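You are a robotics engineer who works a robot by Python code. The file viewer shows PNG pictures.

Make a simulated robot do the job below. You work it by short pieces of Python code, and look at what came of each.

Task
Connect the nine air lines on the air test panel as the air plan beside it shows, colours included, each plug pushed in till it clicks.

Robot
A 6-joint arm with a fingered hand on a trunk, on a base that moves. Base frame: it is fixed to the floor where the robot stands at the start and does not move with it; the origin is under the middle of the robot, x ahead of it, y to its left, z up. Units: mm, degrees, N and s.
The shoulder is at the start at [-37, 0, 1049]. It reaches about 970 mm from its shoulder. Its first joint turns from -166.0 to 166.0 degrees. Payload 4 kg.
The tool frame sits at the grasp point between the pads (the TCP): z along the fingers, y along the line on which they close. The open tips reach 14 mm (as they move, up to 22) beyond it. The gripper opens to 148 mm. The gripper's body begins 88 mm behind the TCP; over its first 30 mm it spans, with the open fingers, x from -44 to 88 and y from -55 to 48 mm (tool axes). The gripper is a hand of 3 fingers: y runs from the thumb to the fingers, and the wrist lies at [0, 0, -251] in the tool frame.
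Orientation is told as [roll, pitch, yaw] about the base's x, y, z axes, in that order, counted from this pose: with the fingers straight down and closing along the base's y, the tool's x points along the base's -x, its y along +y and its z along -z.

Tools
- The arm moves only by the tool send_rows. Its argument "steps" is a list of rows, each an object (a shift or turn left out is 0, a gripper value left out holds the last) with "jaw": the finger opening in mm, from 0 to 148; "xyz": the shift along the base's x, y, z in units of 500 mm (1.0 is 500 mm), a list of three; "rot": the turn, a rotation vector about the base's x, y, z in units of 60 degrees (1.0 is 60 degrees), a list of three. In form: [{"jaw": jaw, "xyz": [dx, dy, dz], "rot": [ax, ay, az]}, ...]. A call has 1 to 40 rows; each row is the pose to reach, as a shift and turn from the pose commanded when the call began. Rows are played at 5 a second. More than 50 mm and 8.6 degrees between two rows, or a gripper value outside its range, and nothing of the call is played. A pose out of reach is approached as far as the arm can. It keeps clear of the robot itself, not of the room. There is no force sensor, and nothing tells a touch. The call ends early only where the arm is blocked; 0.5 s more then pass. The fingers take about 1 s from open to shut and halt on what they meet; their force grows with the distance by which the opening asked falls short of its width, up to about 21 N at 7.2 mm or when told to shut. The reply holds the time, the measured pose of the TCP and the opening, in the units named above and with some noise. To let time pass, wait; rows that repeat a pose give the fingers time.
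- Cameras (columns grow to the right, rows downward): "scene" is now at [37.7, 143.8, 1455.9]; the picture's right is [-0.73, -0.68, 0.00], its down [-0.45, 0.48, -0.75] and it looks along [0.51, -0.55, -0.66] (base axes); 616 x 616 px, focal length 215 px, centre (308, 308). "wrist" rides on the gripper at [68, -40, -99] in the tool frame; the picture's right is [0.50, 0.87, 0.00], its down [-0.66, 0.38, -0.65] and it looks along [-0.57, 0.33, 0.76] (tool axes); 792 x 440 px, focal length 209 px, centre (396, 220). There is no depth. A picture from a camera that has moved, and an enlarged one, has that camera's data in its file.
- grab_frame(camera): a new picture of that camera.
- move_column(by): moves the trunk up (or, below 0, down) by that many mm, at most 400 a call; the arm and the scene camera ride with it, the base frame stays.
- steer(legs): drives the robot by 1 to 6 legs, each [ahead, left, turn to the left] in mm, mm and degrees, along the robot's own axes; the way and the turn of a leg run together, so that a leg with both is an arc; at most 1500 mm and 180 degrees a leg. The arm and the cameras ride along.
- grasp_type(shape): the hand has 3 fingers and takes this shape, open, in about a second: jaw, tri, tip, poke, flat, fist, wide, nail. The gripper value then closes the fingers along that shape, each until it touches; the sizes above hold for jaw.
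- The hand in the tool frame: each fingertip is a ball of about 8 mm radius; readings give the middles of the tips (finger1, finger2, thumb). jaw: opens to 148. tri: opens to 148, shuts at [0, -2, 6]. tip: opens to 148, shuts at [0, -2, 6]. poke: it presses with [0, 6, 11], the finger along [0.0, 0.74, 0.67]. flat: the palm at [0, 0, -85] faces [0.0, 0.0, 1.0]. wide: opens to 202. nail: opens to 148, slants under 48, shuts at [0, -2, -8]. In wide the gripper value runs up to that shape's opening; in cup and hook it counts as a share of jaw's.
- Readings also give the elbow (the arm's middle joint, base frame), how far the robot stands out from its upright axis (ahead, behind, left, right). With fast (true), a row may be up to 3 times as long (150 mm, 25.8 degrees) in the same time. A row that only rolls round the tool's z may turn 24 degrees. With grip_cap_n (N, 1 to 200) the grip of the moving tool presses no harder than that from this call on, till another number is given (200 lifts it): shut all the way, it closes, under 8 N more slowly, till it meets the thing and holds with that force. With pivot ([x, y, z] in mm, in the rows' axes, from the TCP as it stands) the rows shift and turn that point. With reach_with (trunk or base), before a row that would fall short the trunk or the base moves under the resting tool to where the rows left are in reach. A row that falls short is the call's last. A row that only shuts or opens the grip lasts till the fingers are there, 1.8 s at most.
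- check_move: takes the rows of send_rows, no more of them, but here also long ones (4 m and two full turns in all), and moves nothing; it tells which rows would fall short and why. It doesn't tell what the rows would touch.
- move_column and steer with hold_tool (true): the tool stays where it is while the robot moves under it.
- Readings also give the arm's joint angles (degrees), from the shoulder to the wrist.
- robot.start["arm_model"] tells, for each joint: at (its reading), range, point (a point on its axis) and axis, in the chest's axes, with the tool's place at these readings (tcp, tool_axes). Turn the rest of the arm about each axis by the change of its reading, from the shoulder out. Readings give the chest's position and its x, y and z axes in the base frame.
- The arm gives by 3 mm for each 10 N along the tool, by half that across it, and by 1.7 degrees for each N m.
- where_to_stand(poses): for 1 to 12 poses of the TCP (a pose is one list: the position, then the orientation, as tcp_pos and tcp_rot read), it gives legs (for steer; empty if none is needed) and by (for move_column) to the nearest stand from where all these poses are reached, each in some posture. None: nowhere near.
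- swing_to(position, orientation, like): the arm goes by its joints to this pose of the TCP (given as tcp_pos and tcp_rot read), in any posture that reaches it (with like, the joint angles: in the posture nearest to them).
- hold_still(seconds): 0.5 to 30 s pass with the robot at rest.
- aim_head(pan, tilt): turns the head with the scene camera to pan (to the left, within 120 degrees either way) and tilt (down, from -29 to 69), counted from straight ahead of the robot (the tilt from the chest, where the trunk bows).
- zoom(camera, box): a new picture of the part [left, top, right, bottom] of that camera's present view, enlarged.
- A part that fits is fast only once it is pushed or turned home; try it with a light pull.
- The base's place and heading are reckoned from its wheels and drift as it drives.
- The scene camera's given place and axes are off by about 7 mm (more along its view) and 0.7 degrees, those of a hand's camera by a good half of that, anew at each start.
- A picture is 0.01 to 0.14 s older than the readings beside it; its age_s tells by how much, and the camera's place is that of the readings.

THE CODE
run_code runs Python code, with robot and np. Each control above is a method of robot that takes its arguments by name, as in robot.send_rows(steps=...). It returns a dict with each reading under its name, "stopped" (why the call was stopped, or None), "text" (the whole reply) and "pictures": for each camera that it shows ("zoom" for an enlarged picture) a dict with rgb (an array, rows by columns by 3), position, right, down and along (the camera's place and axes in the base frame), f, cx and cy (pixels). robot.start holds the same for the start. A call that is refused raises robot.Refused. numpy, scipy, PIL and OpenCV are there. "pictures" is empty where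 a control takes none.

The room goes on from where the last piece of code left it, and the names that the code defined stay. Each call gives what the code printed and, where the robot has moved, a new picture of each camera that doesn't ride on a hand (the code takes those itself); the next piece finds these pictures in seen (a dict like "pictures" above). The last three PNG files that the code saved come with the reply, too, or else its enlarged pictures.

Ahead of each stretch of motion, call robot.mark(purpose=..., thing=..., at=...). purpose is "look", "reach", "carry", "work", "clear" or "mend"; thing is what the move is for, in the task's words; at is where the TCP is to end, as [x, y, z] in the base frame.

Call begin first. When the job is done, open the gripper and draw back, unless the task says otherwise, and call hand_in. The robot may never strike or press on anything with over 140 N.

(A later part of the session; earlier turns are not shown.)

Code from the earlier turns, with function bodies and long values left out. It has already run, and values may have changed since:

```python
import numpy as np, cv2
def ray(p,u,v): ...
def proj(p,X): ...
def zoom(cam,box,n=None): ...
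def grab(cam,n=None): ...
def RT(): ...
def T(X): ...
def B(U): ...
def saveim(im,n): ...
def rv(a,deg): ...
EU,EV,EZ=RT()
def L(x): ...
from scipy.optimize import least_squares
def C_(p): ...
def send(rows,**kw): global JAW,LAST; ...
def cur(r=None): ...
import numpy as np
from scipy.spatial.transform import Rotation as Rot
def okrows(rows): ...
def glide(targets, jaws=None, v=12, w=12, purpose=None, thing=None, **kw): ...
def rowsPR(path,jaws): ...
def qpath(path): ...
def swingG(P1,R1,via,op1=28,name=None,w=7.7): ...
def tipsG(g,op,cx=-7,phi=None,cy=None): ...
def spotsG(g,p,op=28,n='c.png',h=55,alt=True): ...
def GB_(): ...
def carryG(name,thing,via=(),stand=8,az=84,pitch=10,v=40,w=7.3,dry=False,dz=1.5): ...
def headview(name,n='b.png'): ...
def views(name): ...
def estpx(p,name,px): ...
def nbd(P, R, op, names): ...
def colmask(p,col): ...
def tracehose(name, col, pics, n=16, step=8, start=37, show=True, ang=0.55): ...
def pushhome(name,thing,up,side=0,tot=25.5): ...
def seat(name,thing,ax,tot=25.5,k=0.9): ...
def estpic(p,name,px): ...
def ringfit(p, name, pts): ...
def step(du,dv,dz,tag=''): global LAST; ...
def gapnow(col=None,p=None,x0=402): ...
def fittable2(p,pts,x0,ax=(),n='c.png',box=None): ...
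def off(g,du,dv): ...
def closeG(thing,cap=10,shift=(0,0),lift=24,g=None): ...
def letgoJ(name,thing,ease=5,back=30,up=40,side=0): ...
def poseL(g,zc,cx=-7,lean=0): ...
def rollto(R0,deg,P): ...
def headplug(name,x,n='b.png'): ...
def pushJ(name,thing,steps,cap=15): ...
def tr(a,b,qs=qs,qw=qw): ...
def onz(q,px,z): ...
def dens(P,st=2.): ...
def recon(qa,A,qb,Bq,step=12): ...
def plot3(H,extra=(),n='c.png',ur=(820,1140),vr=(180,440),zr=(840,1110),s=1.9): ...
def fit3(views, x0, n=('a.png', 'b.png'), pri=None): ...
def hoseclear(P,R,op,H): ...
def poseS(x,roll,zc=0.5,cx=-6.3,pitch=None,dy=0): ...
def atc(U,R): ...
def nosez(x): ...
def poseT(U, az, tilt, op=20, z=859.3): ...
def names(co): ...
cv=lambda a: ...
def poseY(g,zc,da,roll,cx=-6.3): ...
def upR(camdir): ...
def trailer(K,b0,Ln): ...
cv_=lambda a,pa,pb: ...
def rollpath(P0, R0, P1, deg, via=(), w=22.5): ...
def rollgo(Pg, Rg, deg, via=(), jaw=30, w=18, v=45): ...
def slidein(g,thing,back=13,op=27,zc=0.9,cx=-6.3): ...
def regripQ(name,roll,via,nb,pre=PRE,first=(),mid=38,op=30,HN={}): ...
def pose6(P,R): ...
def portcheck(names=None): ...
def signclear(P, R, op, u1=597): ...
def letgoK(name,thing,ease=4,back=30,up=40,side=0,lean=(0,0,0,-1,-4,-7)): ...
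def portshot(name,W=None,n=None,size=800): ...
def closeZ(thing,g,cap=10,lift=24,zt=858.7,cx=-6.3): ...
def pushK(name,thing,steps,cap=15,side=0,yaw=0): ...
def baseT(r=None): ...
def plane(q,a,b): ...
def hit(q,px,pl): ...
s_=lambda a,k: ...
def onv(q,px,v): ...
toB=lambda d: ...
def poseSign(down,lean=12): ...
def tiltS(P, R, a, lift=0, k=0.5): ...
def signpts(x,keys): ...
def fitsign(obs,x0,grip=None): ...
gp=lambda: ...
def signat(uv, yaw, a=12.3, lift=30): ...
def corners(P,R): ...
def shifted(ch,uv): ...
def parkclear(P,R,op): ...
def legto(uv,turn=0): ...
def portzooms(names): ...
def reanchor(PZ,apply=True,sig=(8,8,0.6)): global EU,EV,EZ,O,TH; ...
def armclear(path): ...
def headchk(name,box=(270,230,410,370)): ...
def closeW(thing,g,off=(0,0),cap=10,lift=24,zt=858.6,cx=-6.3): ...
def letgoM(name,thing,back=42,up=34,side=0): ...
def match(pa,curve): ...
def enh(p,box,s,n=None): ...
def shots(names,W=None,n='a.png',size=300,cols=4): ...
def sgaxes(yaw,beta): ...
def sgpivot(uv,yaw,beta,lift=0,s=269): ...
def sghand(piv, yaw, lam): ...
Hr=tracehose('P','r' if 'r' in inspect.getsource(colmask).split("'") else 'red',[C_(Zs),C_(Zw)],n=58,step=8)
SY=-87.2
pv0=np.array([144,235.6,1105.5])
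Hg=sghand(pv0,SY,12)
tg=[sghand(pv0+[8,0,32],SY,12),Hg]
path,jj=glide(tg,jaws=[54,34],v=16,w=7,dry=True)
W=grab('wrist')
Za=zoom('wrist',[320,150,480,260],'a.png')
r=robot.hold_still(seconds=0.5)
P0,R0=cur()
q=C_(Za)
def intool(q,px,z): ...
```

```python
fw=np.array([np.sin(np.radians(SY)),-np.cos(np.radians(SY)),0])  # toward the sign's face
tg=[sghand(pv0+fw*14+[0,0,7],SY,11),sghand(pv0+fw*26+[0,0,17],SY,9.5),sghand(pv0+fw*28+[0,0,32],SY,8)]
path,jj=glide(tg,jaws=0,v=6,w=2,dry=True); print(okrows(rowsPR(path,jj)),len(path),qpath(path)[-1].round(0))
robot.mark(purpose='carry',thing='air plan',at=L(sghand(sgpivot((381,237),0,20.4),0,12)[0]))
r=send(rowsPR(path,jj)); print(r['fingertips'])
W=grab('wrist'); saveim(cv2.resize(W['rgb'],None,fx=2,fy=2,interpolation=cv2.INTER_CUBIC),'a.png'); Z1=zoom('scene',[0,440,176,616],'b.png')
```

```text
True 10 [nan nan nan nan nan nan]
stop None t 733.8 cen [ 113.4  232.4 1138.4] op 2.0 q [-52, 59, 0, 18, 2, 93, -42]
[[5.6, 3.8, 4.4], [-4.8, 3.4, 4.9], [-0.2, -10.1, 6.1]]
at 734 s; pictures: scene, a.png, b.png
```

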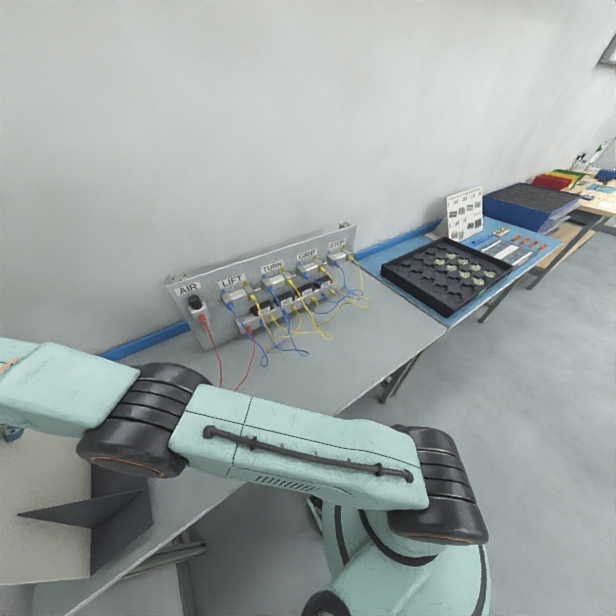

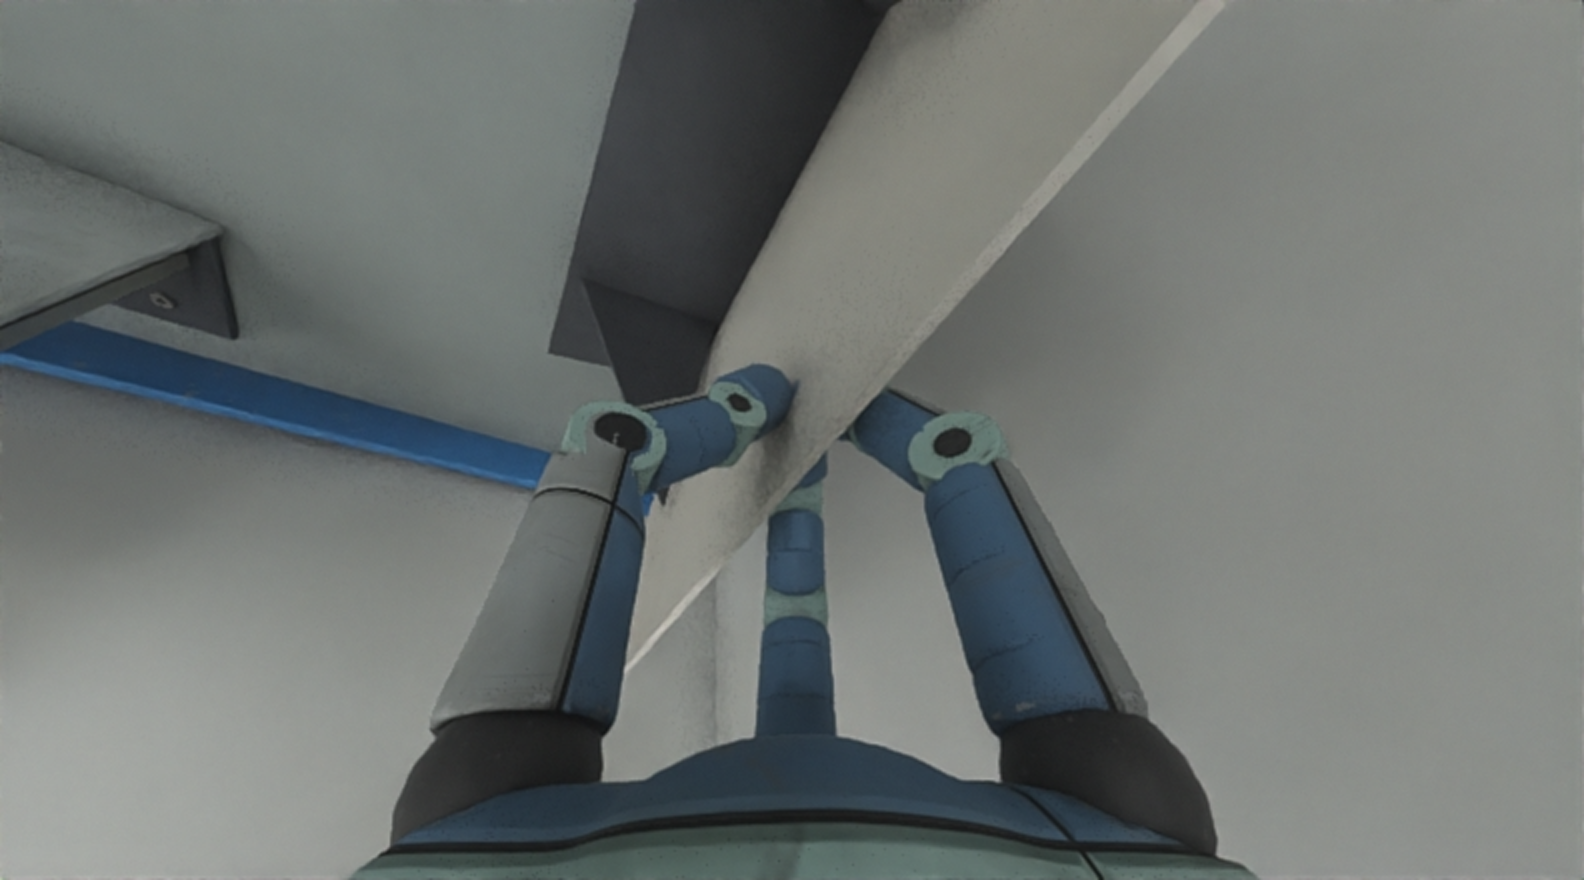

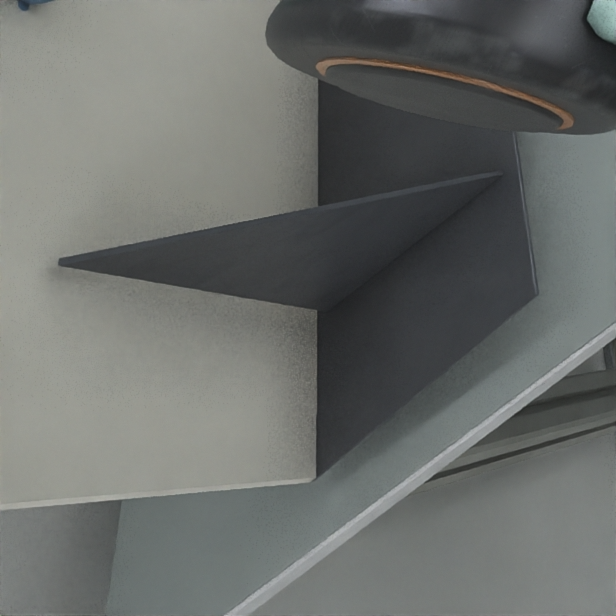

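```python
SMP={'pbL':(-199.5,138,3),'pbR':(199.5,138,3),'gL':(-120,127,3),'gR':(120,127,3),'fL':(-199.5,0,1),'fR':(199.5,0,1),'tL':(-199.5,104.6,286),'tR':(199.5,104.6,286),'pv':(0,95.7,255.5)}
def sgR(x): return Rot.from_euler('ZYX',[x[3],x[4],x[5]],degrees=True).as_matrix()   # x[5]>0 tips it forward
def sgp(x,k): return x[:3]+sgR(x)@np.array(SMP[k] if isinstance(k,str) else k,float)
def pivnow():
    P,R=cur(); return T(P+R@[0,-3.3,6])
def fit2(obs,x0,lines=(),piv=None,wp=(2,1.5,4)):
    def res(x):
        r=[]
        for q,k,px in obs:
            Xk=B(sgp(x,k)); r+=list((proj(q,Xk)-px)*((Xk-q['position'])@q['along'])/q['f']/(1.5 if q['rgb'].shape[1]==792 else 3))
        for q,(k1,k2),px in lines:
            o,d=ray(q,*px); a,b=B(sgp(x,k1)),B(sgp(x,k2)); n=np.cross(d,b-a); r.append((a-o)@n/np.linalg.norm(n)/1.0)
        if piv is not None: r+=list((sgR(x).T@(piv-sgp(x,'pv')))/np.array(wp))
        return np.array(r)
    s=least_squares(res,np.array(x0,float)); x=s.x
    print('sign',x.round(1),'res',s.fun.round(1)); print({k:sgp(x,k).round(0).tolist() for k in ('fL','fR','pbL','pbR','pv')}); return x
w=C_(W); z1=C_(Z1)
xh=fit2([(w,'pbL',np.array([549,353])/2),(w,'gL',np.array([582,279])/2),(z1,'pbR',np.array([538,294.])),(z1,'fR',np.array([314,483.])),(z1,'gR',np.array([503,173.]))],[75,230,868,-87,0,12],[(w,('tL','tR'),(1233/2,0)),(w,('tL','tR'),(313,336))],pivnow()); print(pivnow())
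```

```text
sign [ 80.4 227.4 864.6 -87.6  -1.1  12.9] res [-0.6 -0.3 -0.1 -0.1  0.  -0.2 -0.6  0.9 -0.1 -0.1 -1.   1.   0.8  0.2  0.5]
{'fL': [72.0, 427.0, 862.0], 'fR': [89.0, 28.0, 869.0], 'pbL': [206.0, 433.0, 894.0], 'pbR': [223.0, 34.0, 902.0], 'pv': [117.0, 234.0, 1135.0]}
[ 116.6  232.6 1137. ]
at 734 s; pictures: none, as the robot has not moved
```

```python
print('rail',onz(w,(60,370/2),850).round(0),onz(w,(540/2,487/2),850).round(0),onz(w,(100,345/2),850).round(0),onz(w,(540/2,452/2),850).round(0))
Pn,Rn=cur(); relR=Rn.T@RT().T@sgR(xh); relP=Rn.T@(B(xh[:3])-Pn)
def signcorners(P,R,keys=('fL','fR','pbL','pbR','tL','tR')):
    return np.array([T(P+R@(relP+relR@np.array(SMP[k],float))) for k in keys])
tg=[sghand([150,232,1142],-82,8),sghand([185,232,1145],-60,8),sghand([200,236,1145],-30,8),sghand([208,246,1140],-4,8),sghand([214,250,1134],0,8)]
path,jj=glide(tg,jaws=0,v=16,w=4.5,dry=True); print(len(path),okrows(rowsPR(path,jj)))
Cn=np.array([signcorners(*p) for p in path]); print(Cn.min((0,1)).round(0),Cn.max((0,1)).round(0)); print(Cn[-1].round(0))
print('loop',min(np.linalg.norm(Hr[None,:40]-c[[1,3]][:,None],axis=2).min() for c in Cn).round(0))
```

```text
rail [520. 657. 850.] [175. 681. 850.] [463. 596. 850.] [188. 615. 850.]
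22 True
[  4.  27. 859.] [ 426.  452. 1178.]
[[  17.  215.  859.]
 [ 416.  212.  866.]
 [  17.  349.  892.]
 [ 416.  346.  898.]
 [  12.  253. 1160.]
 [ 411.  250. 1167.]]
loop 12.0
at 734 s; pictures: scene
```

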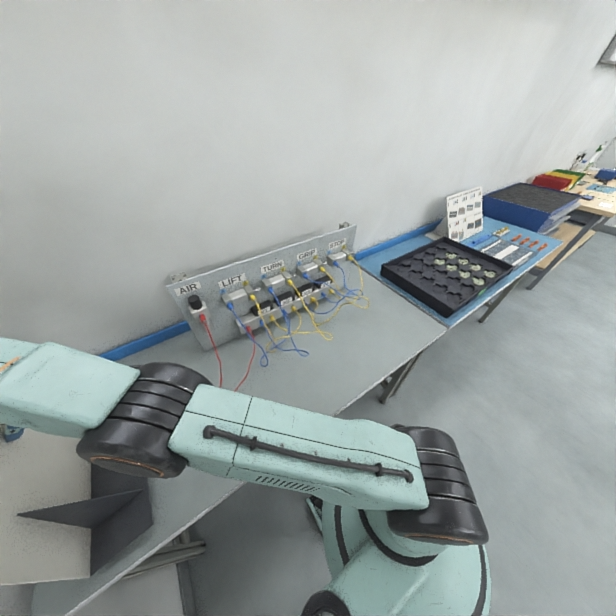

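```python
tg=[sghand([146,232,1142],-82,8),sghand([176,232,1144],-60,8),sghand([188,236,1144],-30,8),sghand([200,245,1139],-4,8),sghand([210,248,1133],0,8)]
path,jj=glide(tg,jaws=0,v=16,w=4.5,dry=True); print(len(path),okrows(rowsPR(path,jj)))
r=send(rowsPR(path,jj)); print(r['fingertips'],pivnow())
W=grab('wrist'); saveim(cv2.resize(W['rgb'],None,fx=2,fy=2,interpolation=cv2.INTER_CUBIC),'a.png')
```

```text
22 True
stop None t 738.8 cen [ 209.6  242.8 1132.2] op 1.9 q [-46, 51, 0, 35, 2, 96, -135]
[[5.6, 3.8, 4.4], [-4.8, 2.8, 5.3], [-0.2, -10.1, 6.1]] [ 209.6  245.9 1130.8]
at 739 s; pictures: scene, a.png
```

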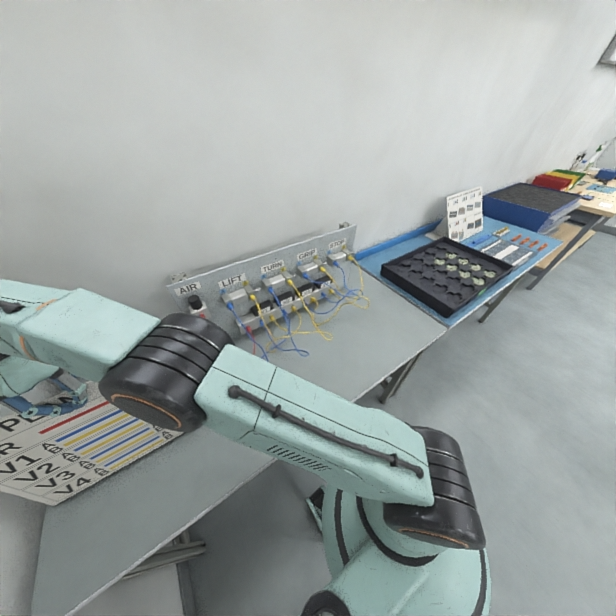

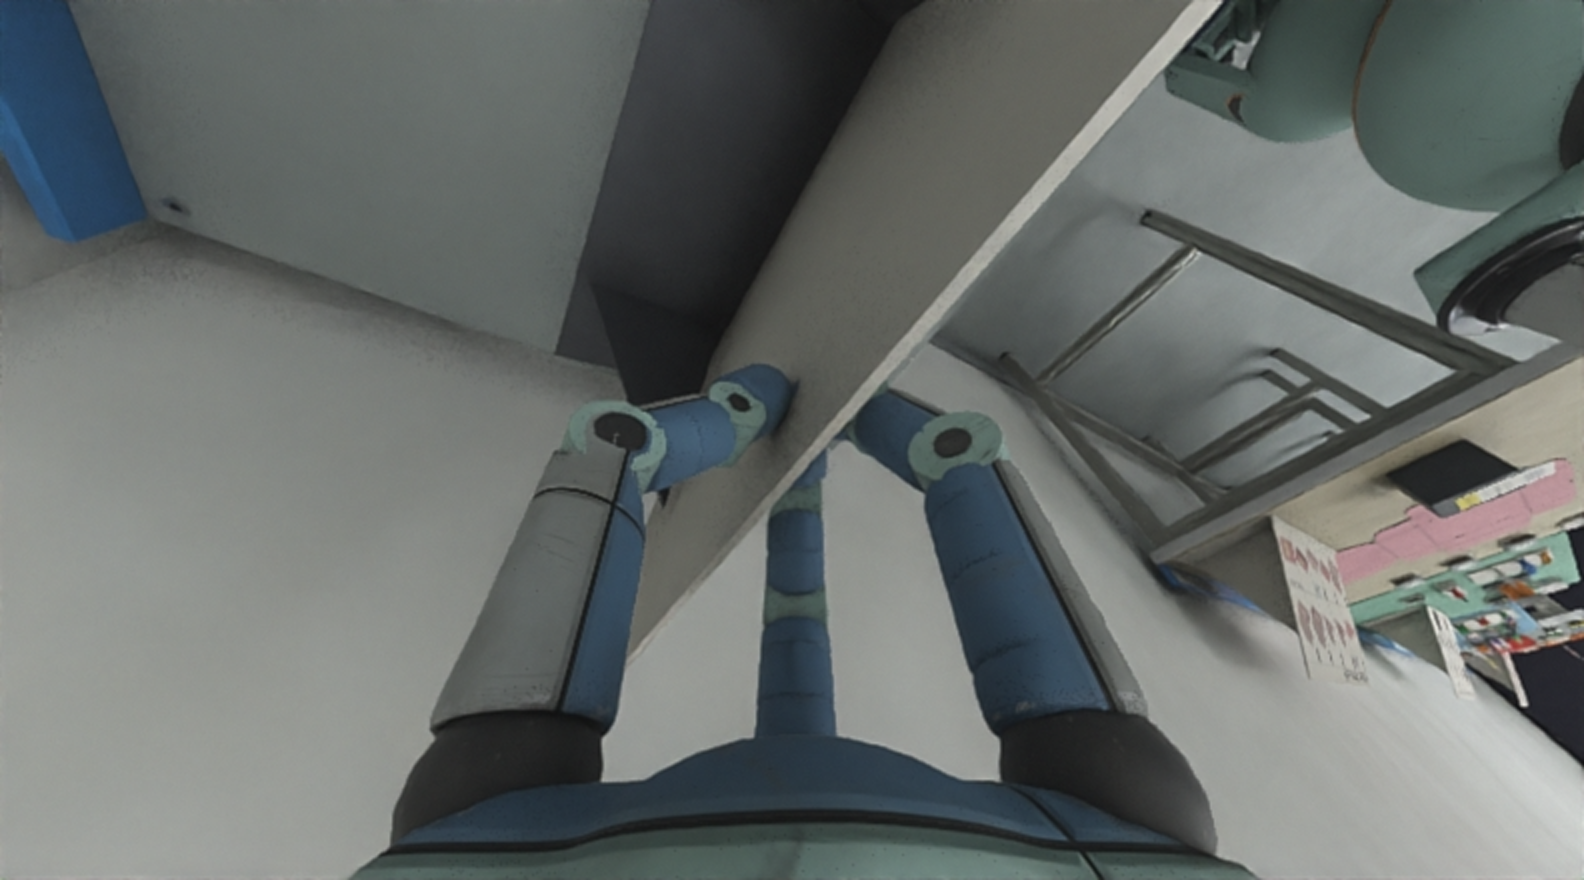

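```python
Z1=zoom('scene',[0,440,103,543],'a.png'); Z2=zoom('scene',[95,395,198,498],'b.png'); Z3=zoom('wrist',[250,100,380,200],'c.png')
print(signcorners(*cur()).round(0))
```

```text
[[  13.  211.  856.]
 [ 412.  207.  863.]
 [  14.  345.  889.]
 [ 413.  341.  896.]
 [   8.  250. 1157.]
 [ 407.  246. 1164.]]
at 739 s; pictures: a.png, b.png, c.png
```

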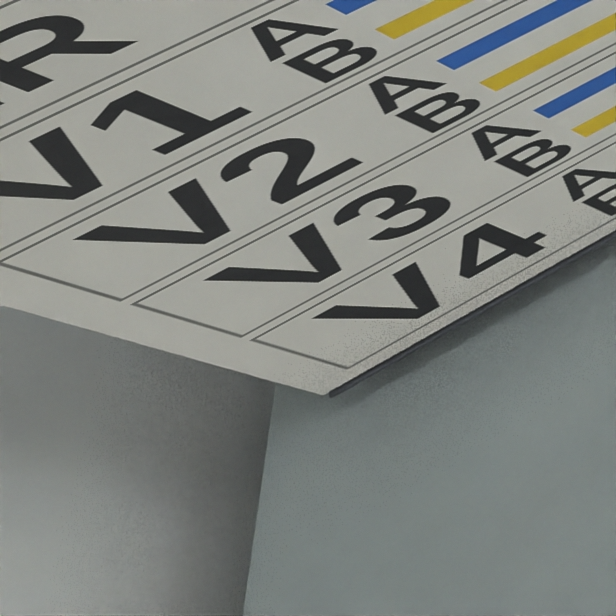

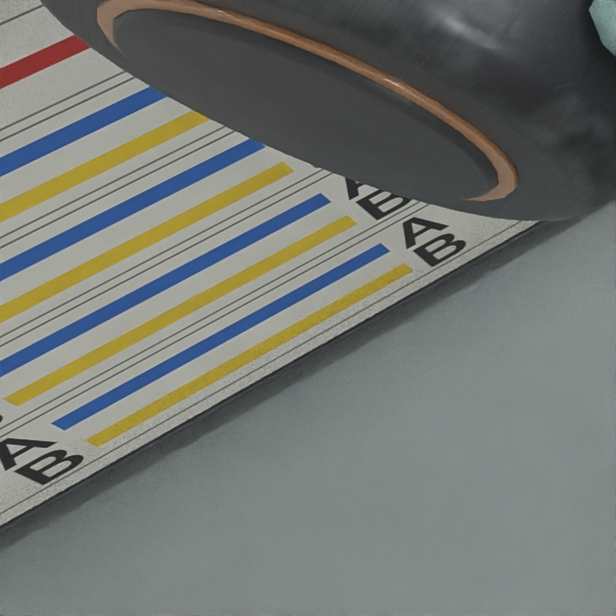

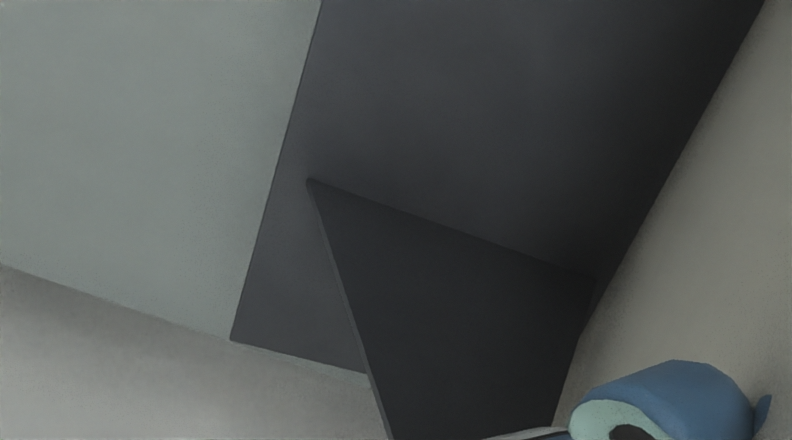

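```python
w=C_(W); z1=C_(Z1); z2=C_(Z2); z3=C_(Z3)
xh=fit2([(z3,'pbL',np.array([230,340.])),(z3,'gL',np.array([307,178.])),(z1,'fL',np.array([330,396.]))],[212,210,860,0,0,12],
 [(w,('tL','tR'),(1224/2,0)),(w,('tL','tR'),(627/2,665/2)),(z2,('fL','fR'),(0,531)),(z2,('fL','fR'),(500,244)),(w,('pbL','pbR'),(652/2,0)),(z1,('fL','tL'),(0,305))],pivnow()); print(pivnow())
```

```text
sign [212.4 203.2 865.6  -1.4  -0.6  10.9] res [-1.2 -1.3 -0.2 -0.8 -0.4  0.9  0.5  1.   1.1  2.  -2.1 -1.2 -0.5 -2.5 -0.8]
{'fL': [13.0, 208.0, 865.0], 'fR': [412.0, 198.0, 869.0], 'pbL': [16.0, 343.0, 893.0], 'pbR': [415.0, 333.0, 897.0], 'pv': [211.0, 249.0, 1135.0]}
[ 209.6  245.9 1130.8]
at 739 s; pictures: none, as the robot has not moved
```

```python
def sgh2(piv,lam,yaw=1.5,roll=0.7):
    P,R=sghand(piv,yaw,lam); R=rv(EV,roll)@R; return B(piv)-R@np.array([0,-3.3,6]),R
tg=[sgh2([220,255,1126],8),sgh2([245,258,1125],8),sgh2([310,258,1125],8)]
path,jj=glide(tg,jaws=0,v=11,w=4.5,dry=True); print(len(path),okrows(rowsPR(path,jj)))
r=send(rowsPR(path,jj)); print(r['fingertips'],pivnow())
W=grab('wrist'); saveim(cv2.resize(W['rgb'],None,fx=2,fy=2,interpolation=cv2.INTER_CUBIC),'a.png'); Z1=zoom('scene',[160,330,280,450],'b.png')
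```

```text
11 True
stop None t 741.3 cen [ 312.   258.2 1126.4] op 1.9 q [-38, 36, 0, 63, 2, 83, -146]
[[5.6, 3.8, 4.4], [-4.8, 2.8, 5.3], [-0.2, -10.1, 6.1]] [ 311.9  261.3 1125. ]
at 742 s; pictures: scene, a.png, b.png
```

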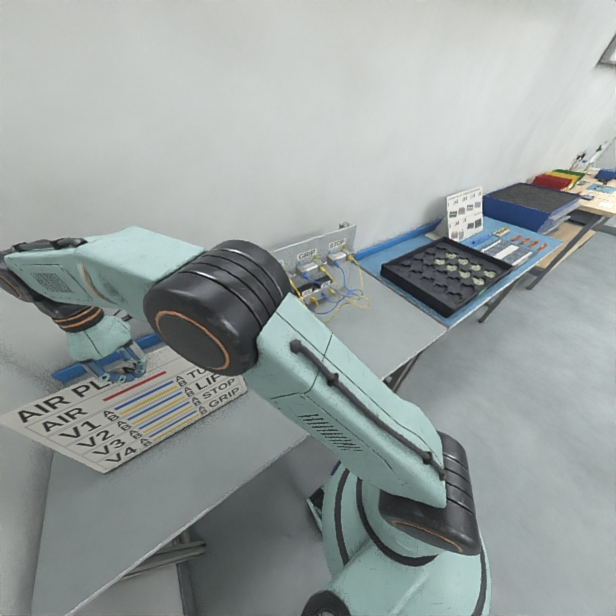

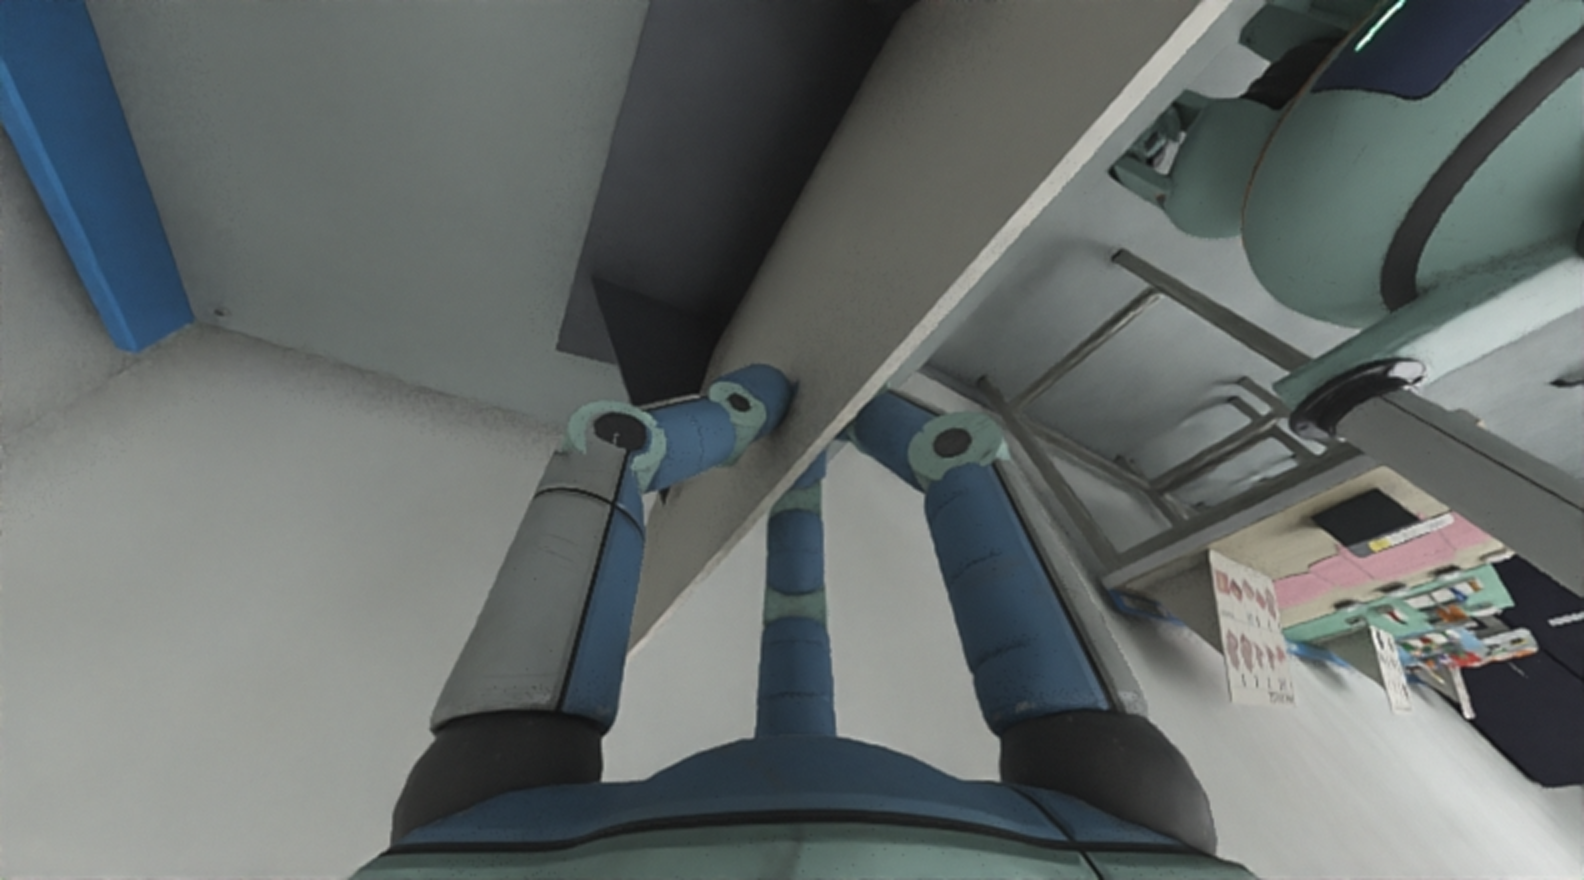

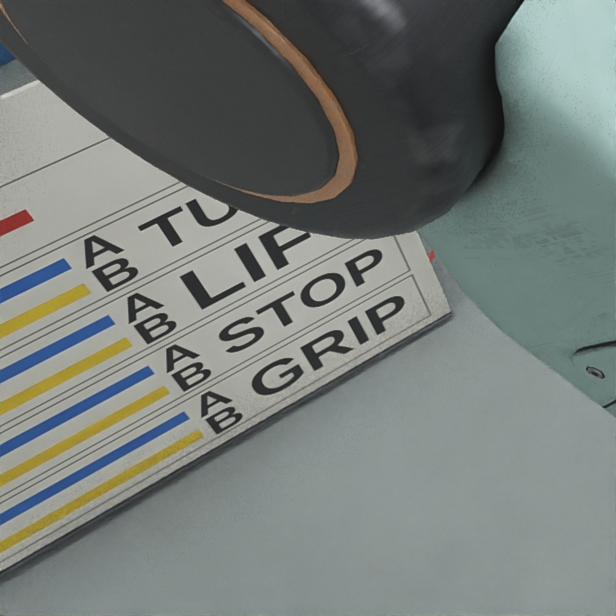

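```python
print(onz(C_(Z1),(451,313),856),onz(C_(Z1),(432,257),878))
tg=[sgh2([355,263,1125],8),sgh2([381,276,1124],8)]
path,jj=glide(tg,jaws=0,v=9,w=4.5,dry=True); print(len(path),okrows(rowsPR(path,jj)))
r=send(rowsPR(path,jj)); print(r['fingertips'],pivnow())
W=grab('wrist'); saveim(cv2.resize(W['rgb'],None,fx=2,fy=2,interpolation=cv2.INTER_CUBIC),'a.png'); Z1=zoom('scene',[90,300,290,500],'b.png'); Z2=zoom('scene',[190,300,293,403],'c.png')
```

```text
[509.2 222.4 856. ] [513.3 253.3 878. ]
10 True
stop None t 744.1 cen [ 378.5  271.1 1124.6] op 1.9 q [-32, 32, 0, 70, 2, 80, -152]
[[5.6, 3.8, 4.4], [-4.8, 2.8, 5.3], [-0.2, -10.1, 6.1]] [ 378.4  274.2 1123.1]
at 744 s; pictures: scene, a.png, b.png, c.png
```

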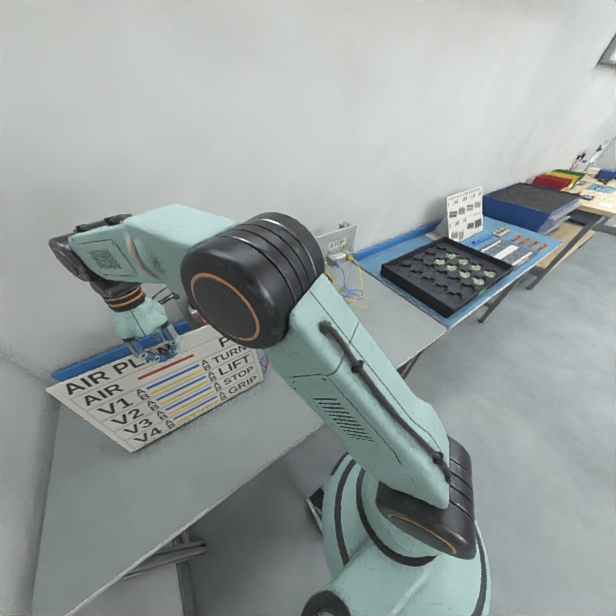

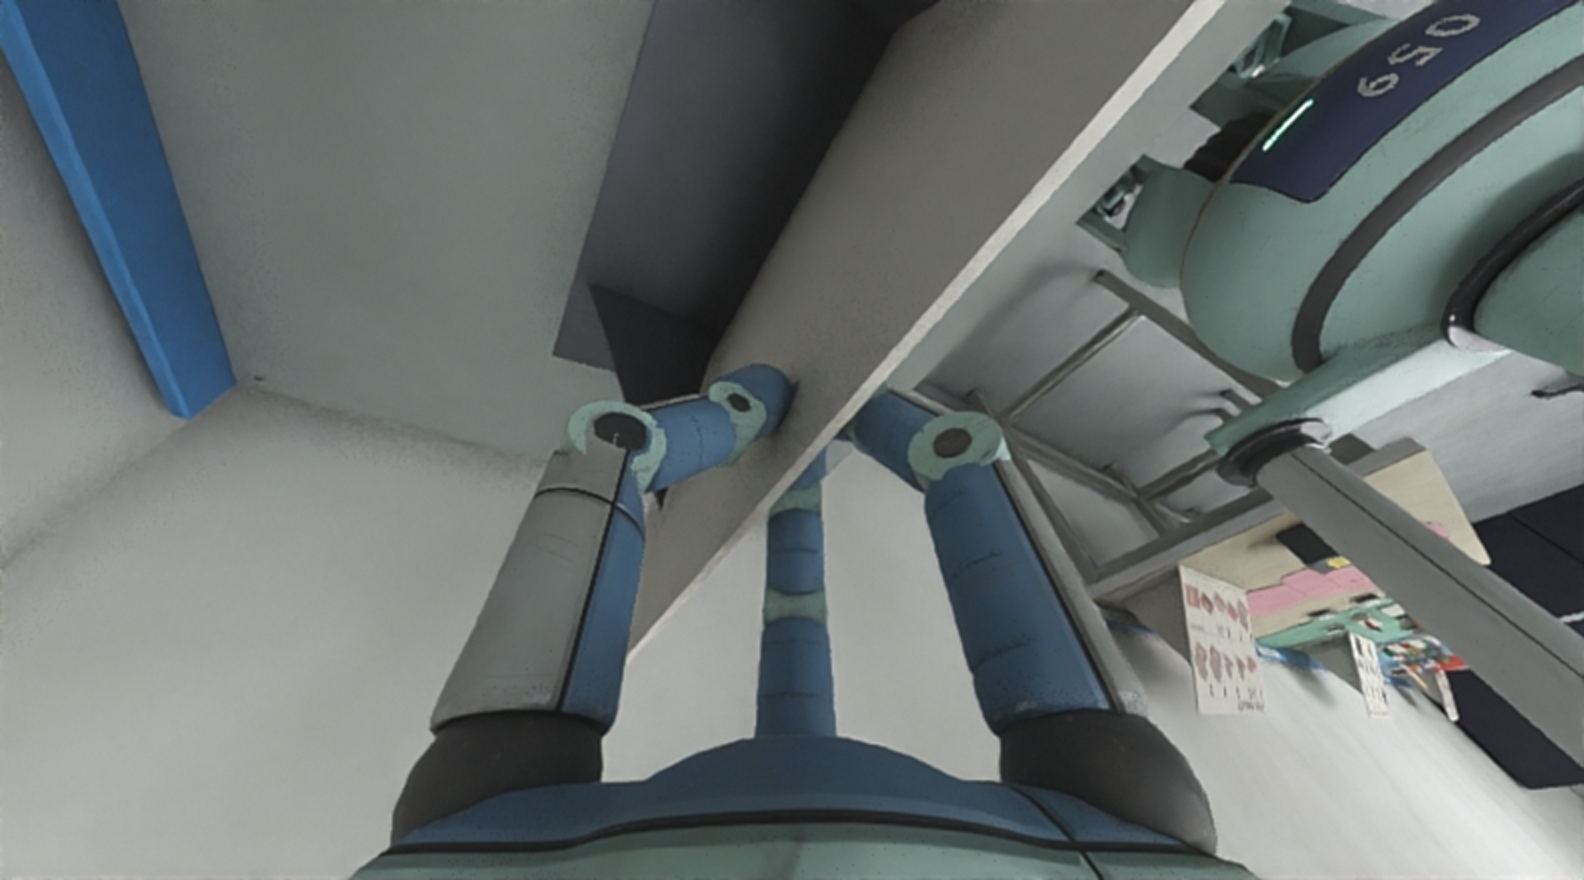

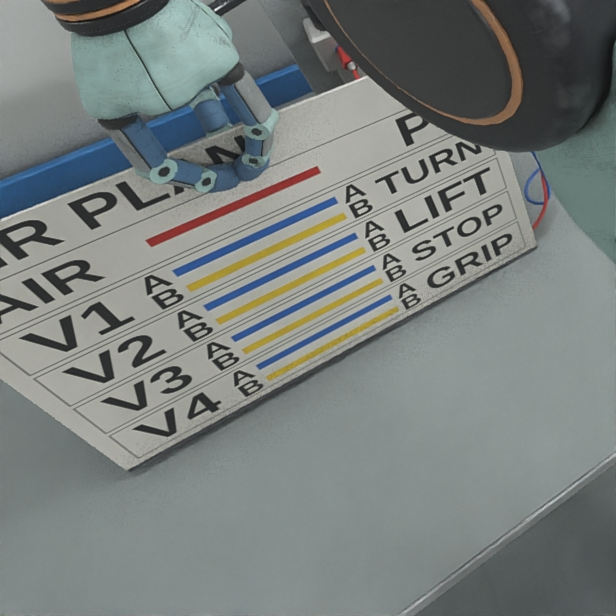

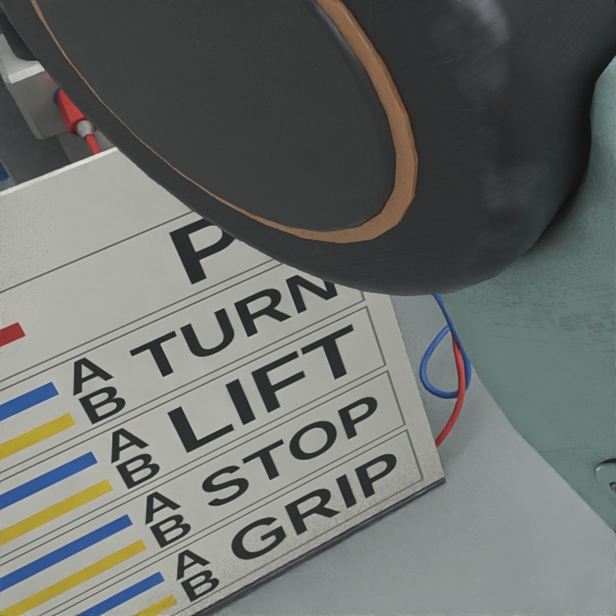

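```python
print(onz(C_(Z1),(130,470),854),onz(C_(Z2),(444,482),854))
for z in (855,865,875,885): print(z,onz(C_(Z2),(438,442),z).round(0))
pn=pivnow(); vf=pn[1]-40
print('foot v by model',vf)
# tip back about the foot edge: radius 272, from 8.5 to 20.6 degrees off the vertical
tg=[sgh2([379,vf+272*np.sin(np.radians(a)),850+272*np.cos(np.radians(a))+dz],lam) for a,dz,lam in ((8.6,-1.5,8),(13,-1,9.5),(17,-0.5,11))]
path,jj=glide(tg,jaws=0,v=6,w=3,dry=True); print(len(path),okrows(rowsPR(path,jj)))
r=send(rowsPR(path,jj)); print(r['fingertips'],pivnow())
W=grab('wrist'); saveim(cv2.resize(W['rgb'],None,fx=2,fy=2,interpolation=cv2.INTER_CUBIC),'a.png'); Z1=zoom('scene',[90,300,290,500],'b.png'); Z2=zoom('scene',[190,290,293,393],'c.png')
```

```text
[170.9 237.9 854. ] [571.4 226.3 854. ]
855 [579. 251. 855.]
865 [578. 245. 865.]
875 [577. 240. 875.]
885 [576. 234. 885.]
foot v by model 234.1758716233822
9 True
stop None t 746.5 cen [ 381.2  311.7 1112.4] op 2.2 q [-29, 41, 0, 56, 3, 88, -154]
[[3.8, 4.6, 5.0], [-5.7, 2.8, 5.4], [-0.2, -10.1, 6.1]] [ 381.1  314.8 1110.8]
at 746 s; pictures: scene, a.png, b.png, c.png
```

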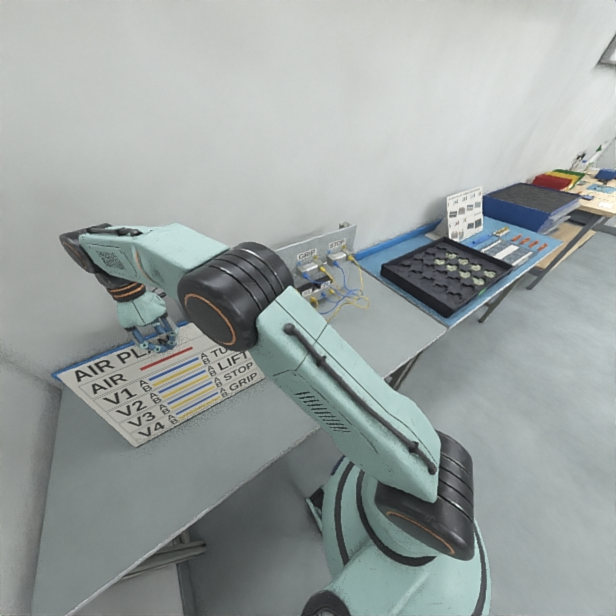

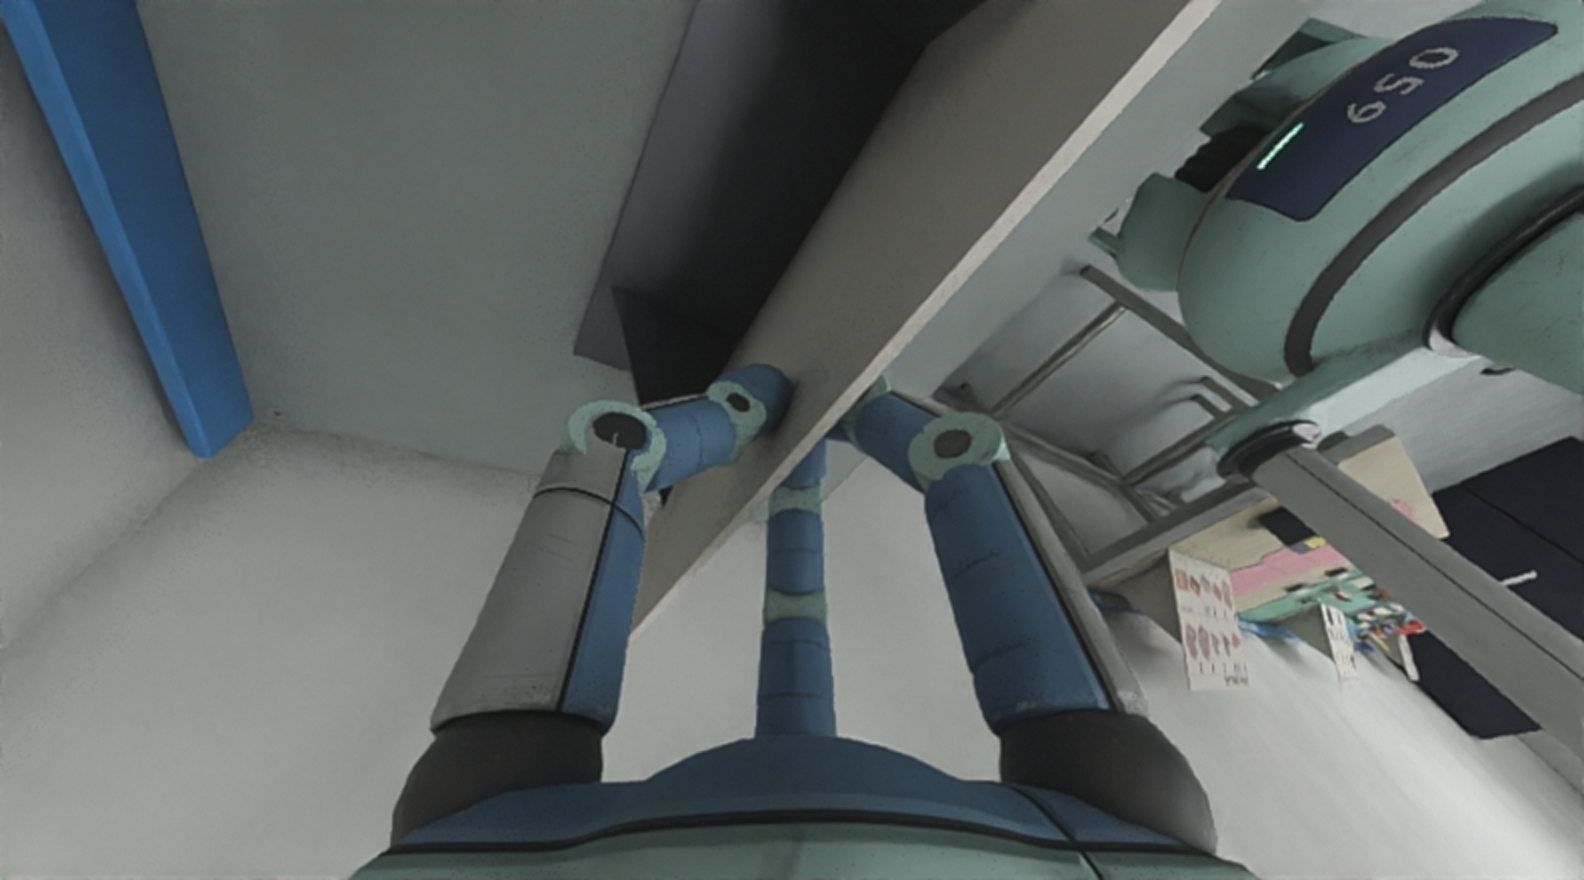

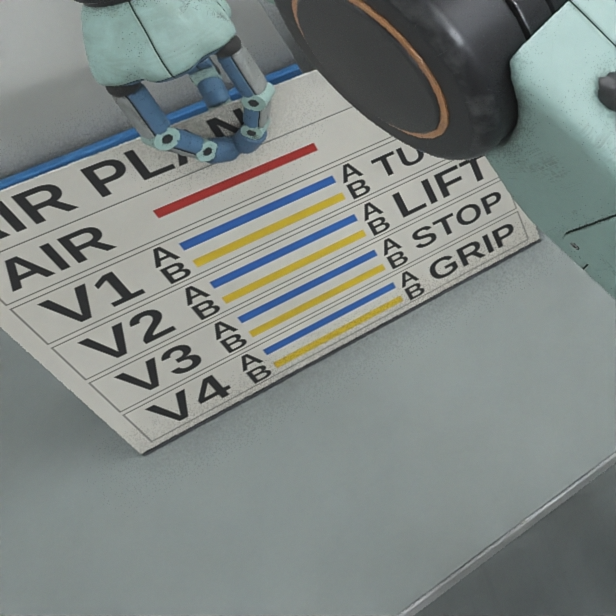

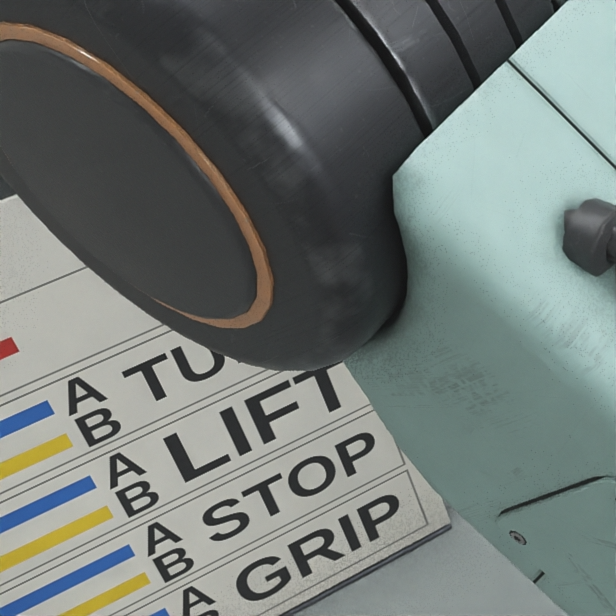

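```python
Z3=zoom('wrist',[260,110,380,210],'c.png'); Z4=zoom('scene',[100,400,203,503],'b.png')
w=C_(W); z1=C_(Z1); z2=C_(Z2)
print(onz(z1,(146,456),851),onz(z2,(451,528),851))
xh=fit2([(w,'pbL',np.array([575,354])/2),(w,'gL',np.array([611,286])/2),(z1,'fL',np.array([146,456.])),(z2,'fR',np.array([451,528.]))],[380,240,852,0,0,4],
 [(w,('tL','tR'),(1222/2,0)),(w,('tL','tR'),(632/2,638/2)),(w,('pbL','pbR'),(697/2,0))],pivnow()); print(pivnow())
```

```text
[182.6 244.  851. ] [578.8 233.6 851. ]
sign [378.9 236.2 851.8  -1.6  -0.2   3.6] res [-0.9 -0.9  1.4 -0.9 -1.3  1.4  0.2  0.4 -0.5  1.2 -0.4  0.5 -0.7 -0.5]
{'fL': [179.0, 242.0, 852.0], 'fR': [578.0, 231.0, 854.0], 'pbL': [183.0, 379.0, 863.0], 'pbR': [582.0, 368.0, 864.0], 'pv': [380.0, 316.0, 1113.0]}
[ 381.1  314.8 1110.8]
at 746 s; pictures: c.png, b.png
```

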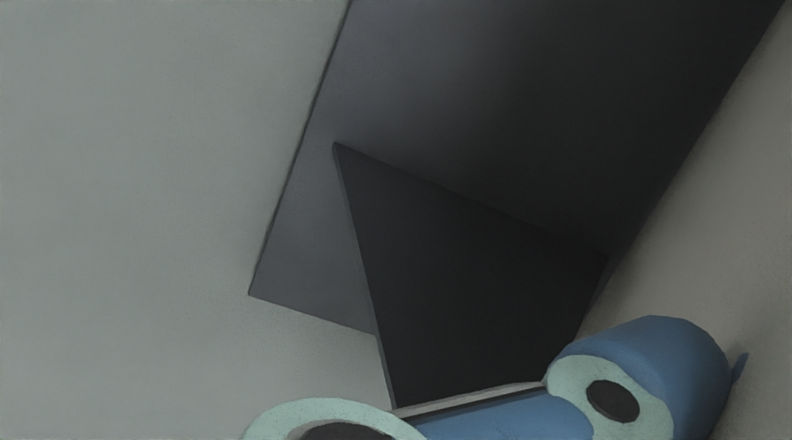

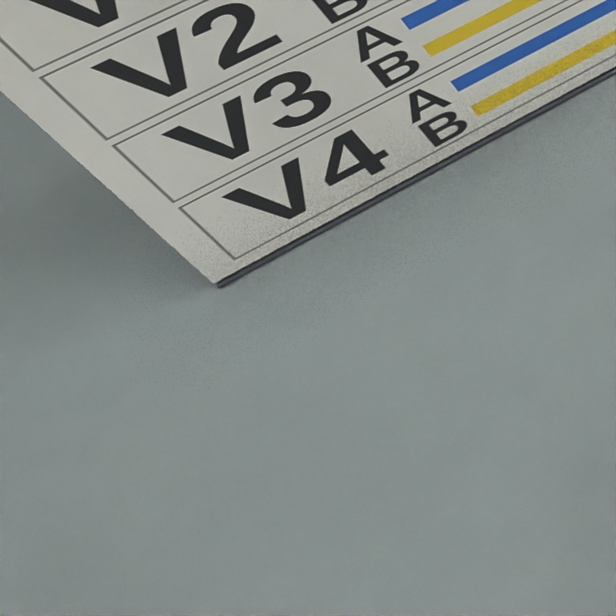

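```python
tg=[sgh2([380.5,324,1107.5],11.5),sgh2([380.5,331,1104.5],12)]
path,jj=glide(tg,jaws=0,v=5,w=3,dry=True); print(len(path),okrows(rowsPR(path,jj)))
r=send(rowsPR(path,jj)); print(r['fingertips'],pivnow())
W=grab('wrist'); saveim(cv2.resize(W['rgb'],None,fx=2,fy=2,interpolation=cv2.INTER_CUBIC),'a.png'); Z1=zoom('scene',[90,300,290,500],'b.png'); Z3=zoom('wrist',[260,110,380,210],'c.png')
```

```text
5 True
stop None t 747.8 cen [ 379.6  328.  1108.9] op 2.2 q [-28, 45, 0, 48, 4, 92, -155]
[[3.8, 4.6, 5.0], [-5.8, 3.9, 5.3], [-0.2, -10.1, 6.1]] [ 379.5  331.  1107.2]
at 748 s; pictures: scene, a.png, b.png, c.png
```

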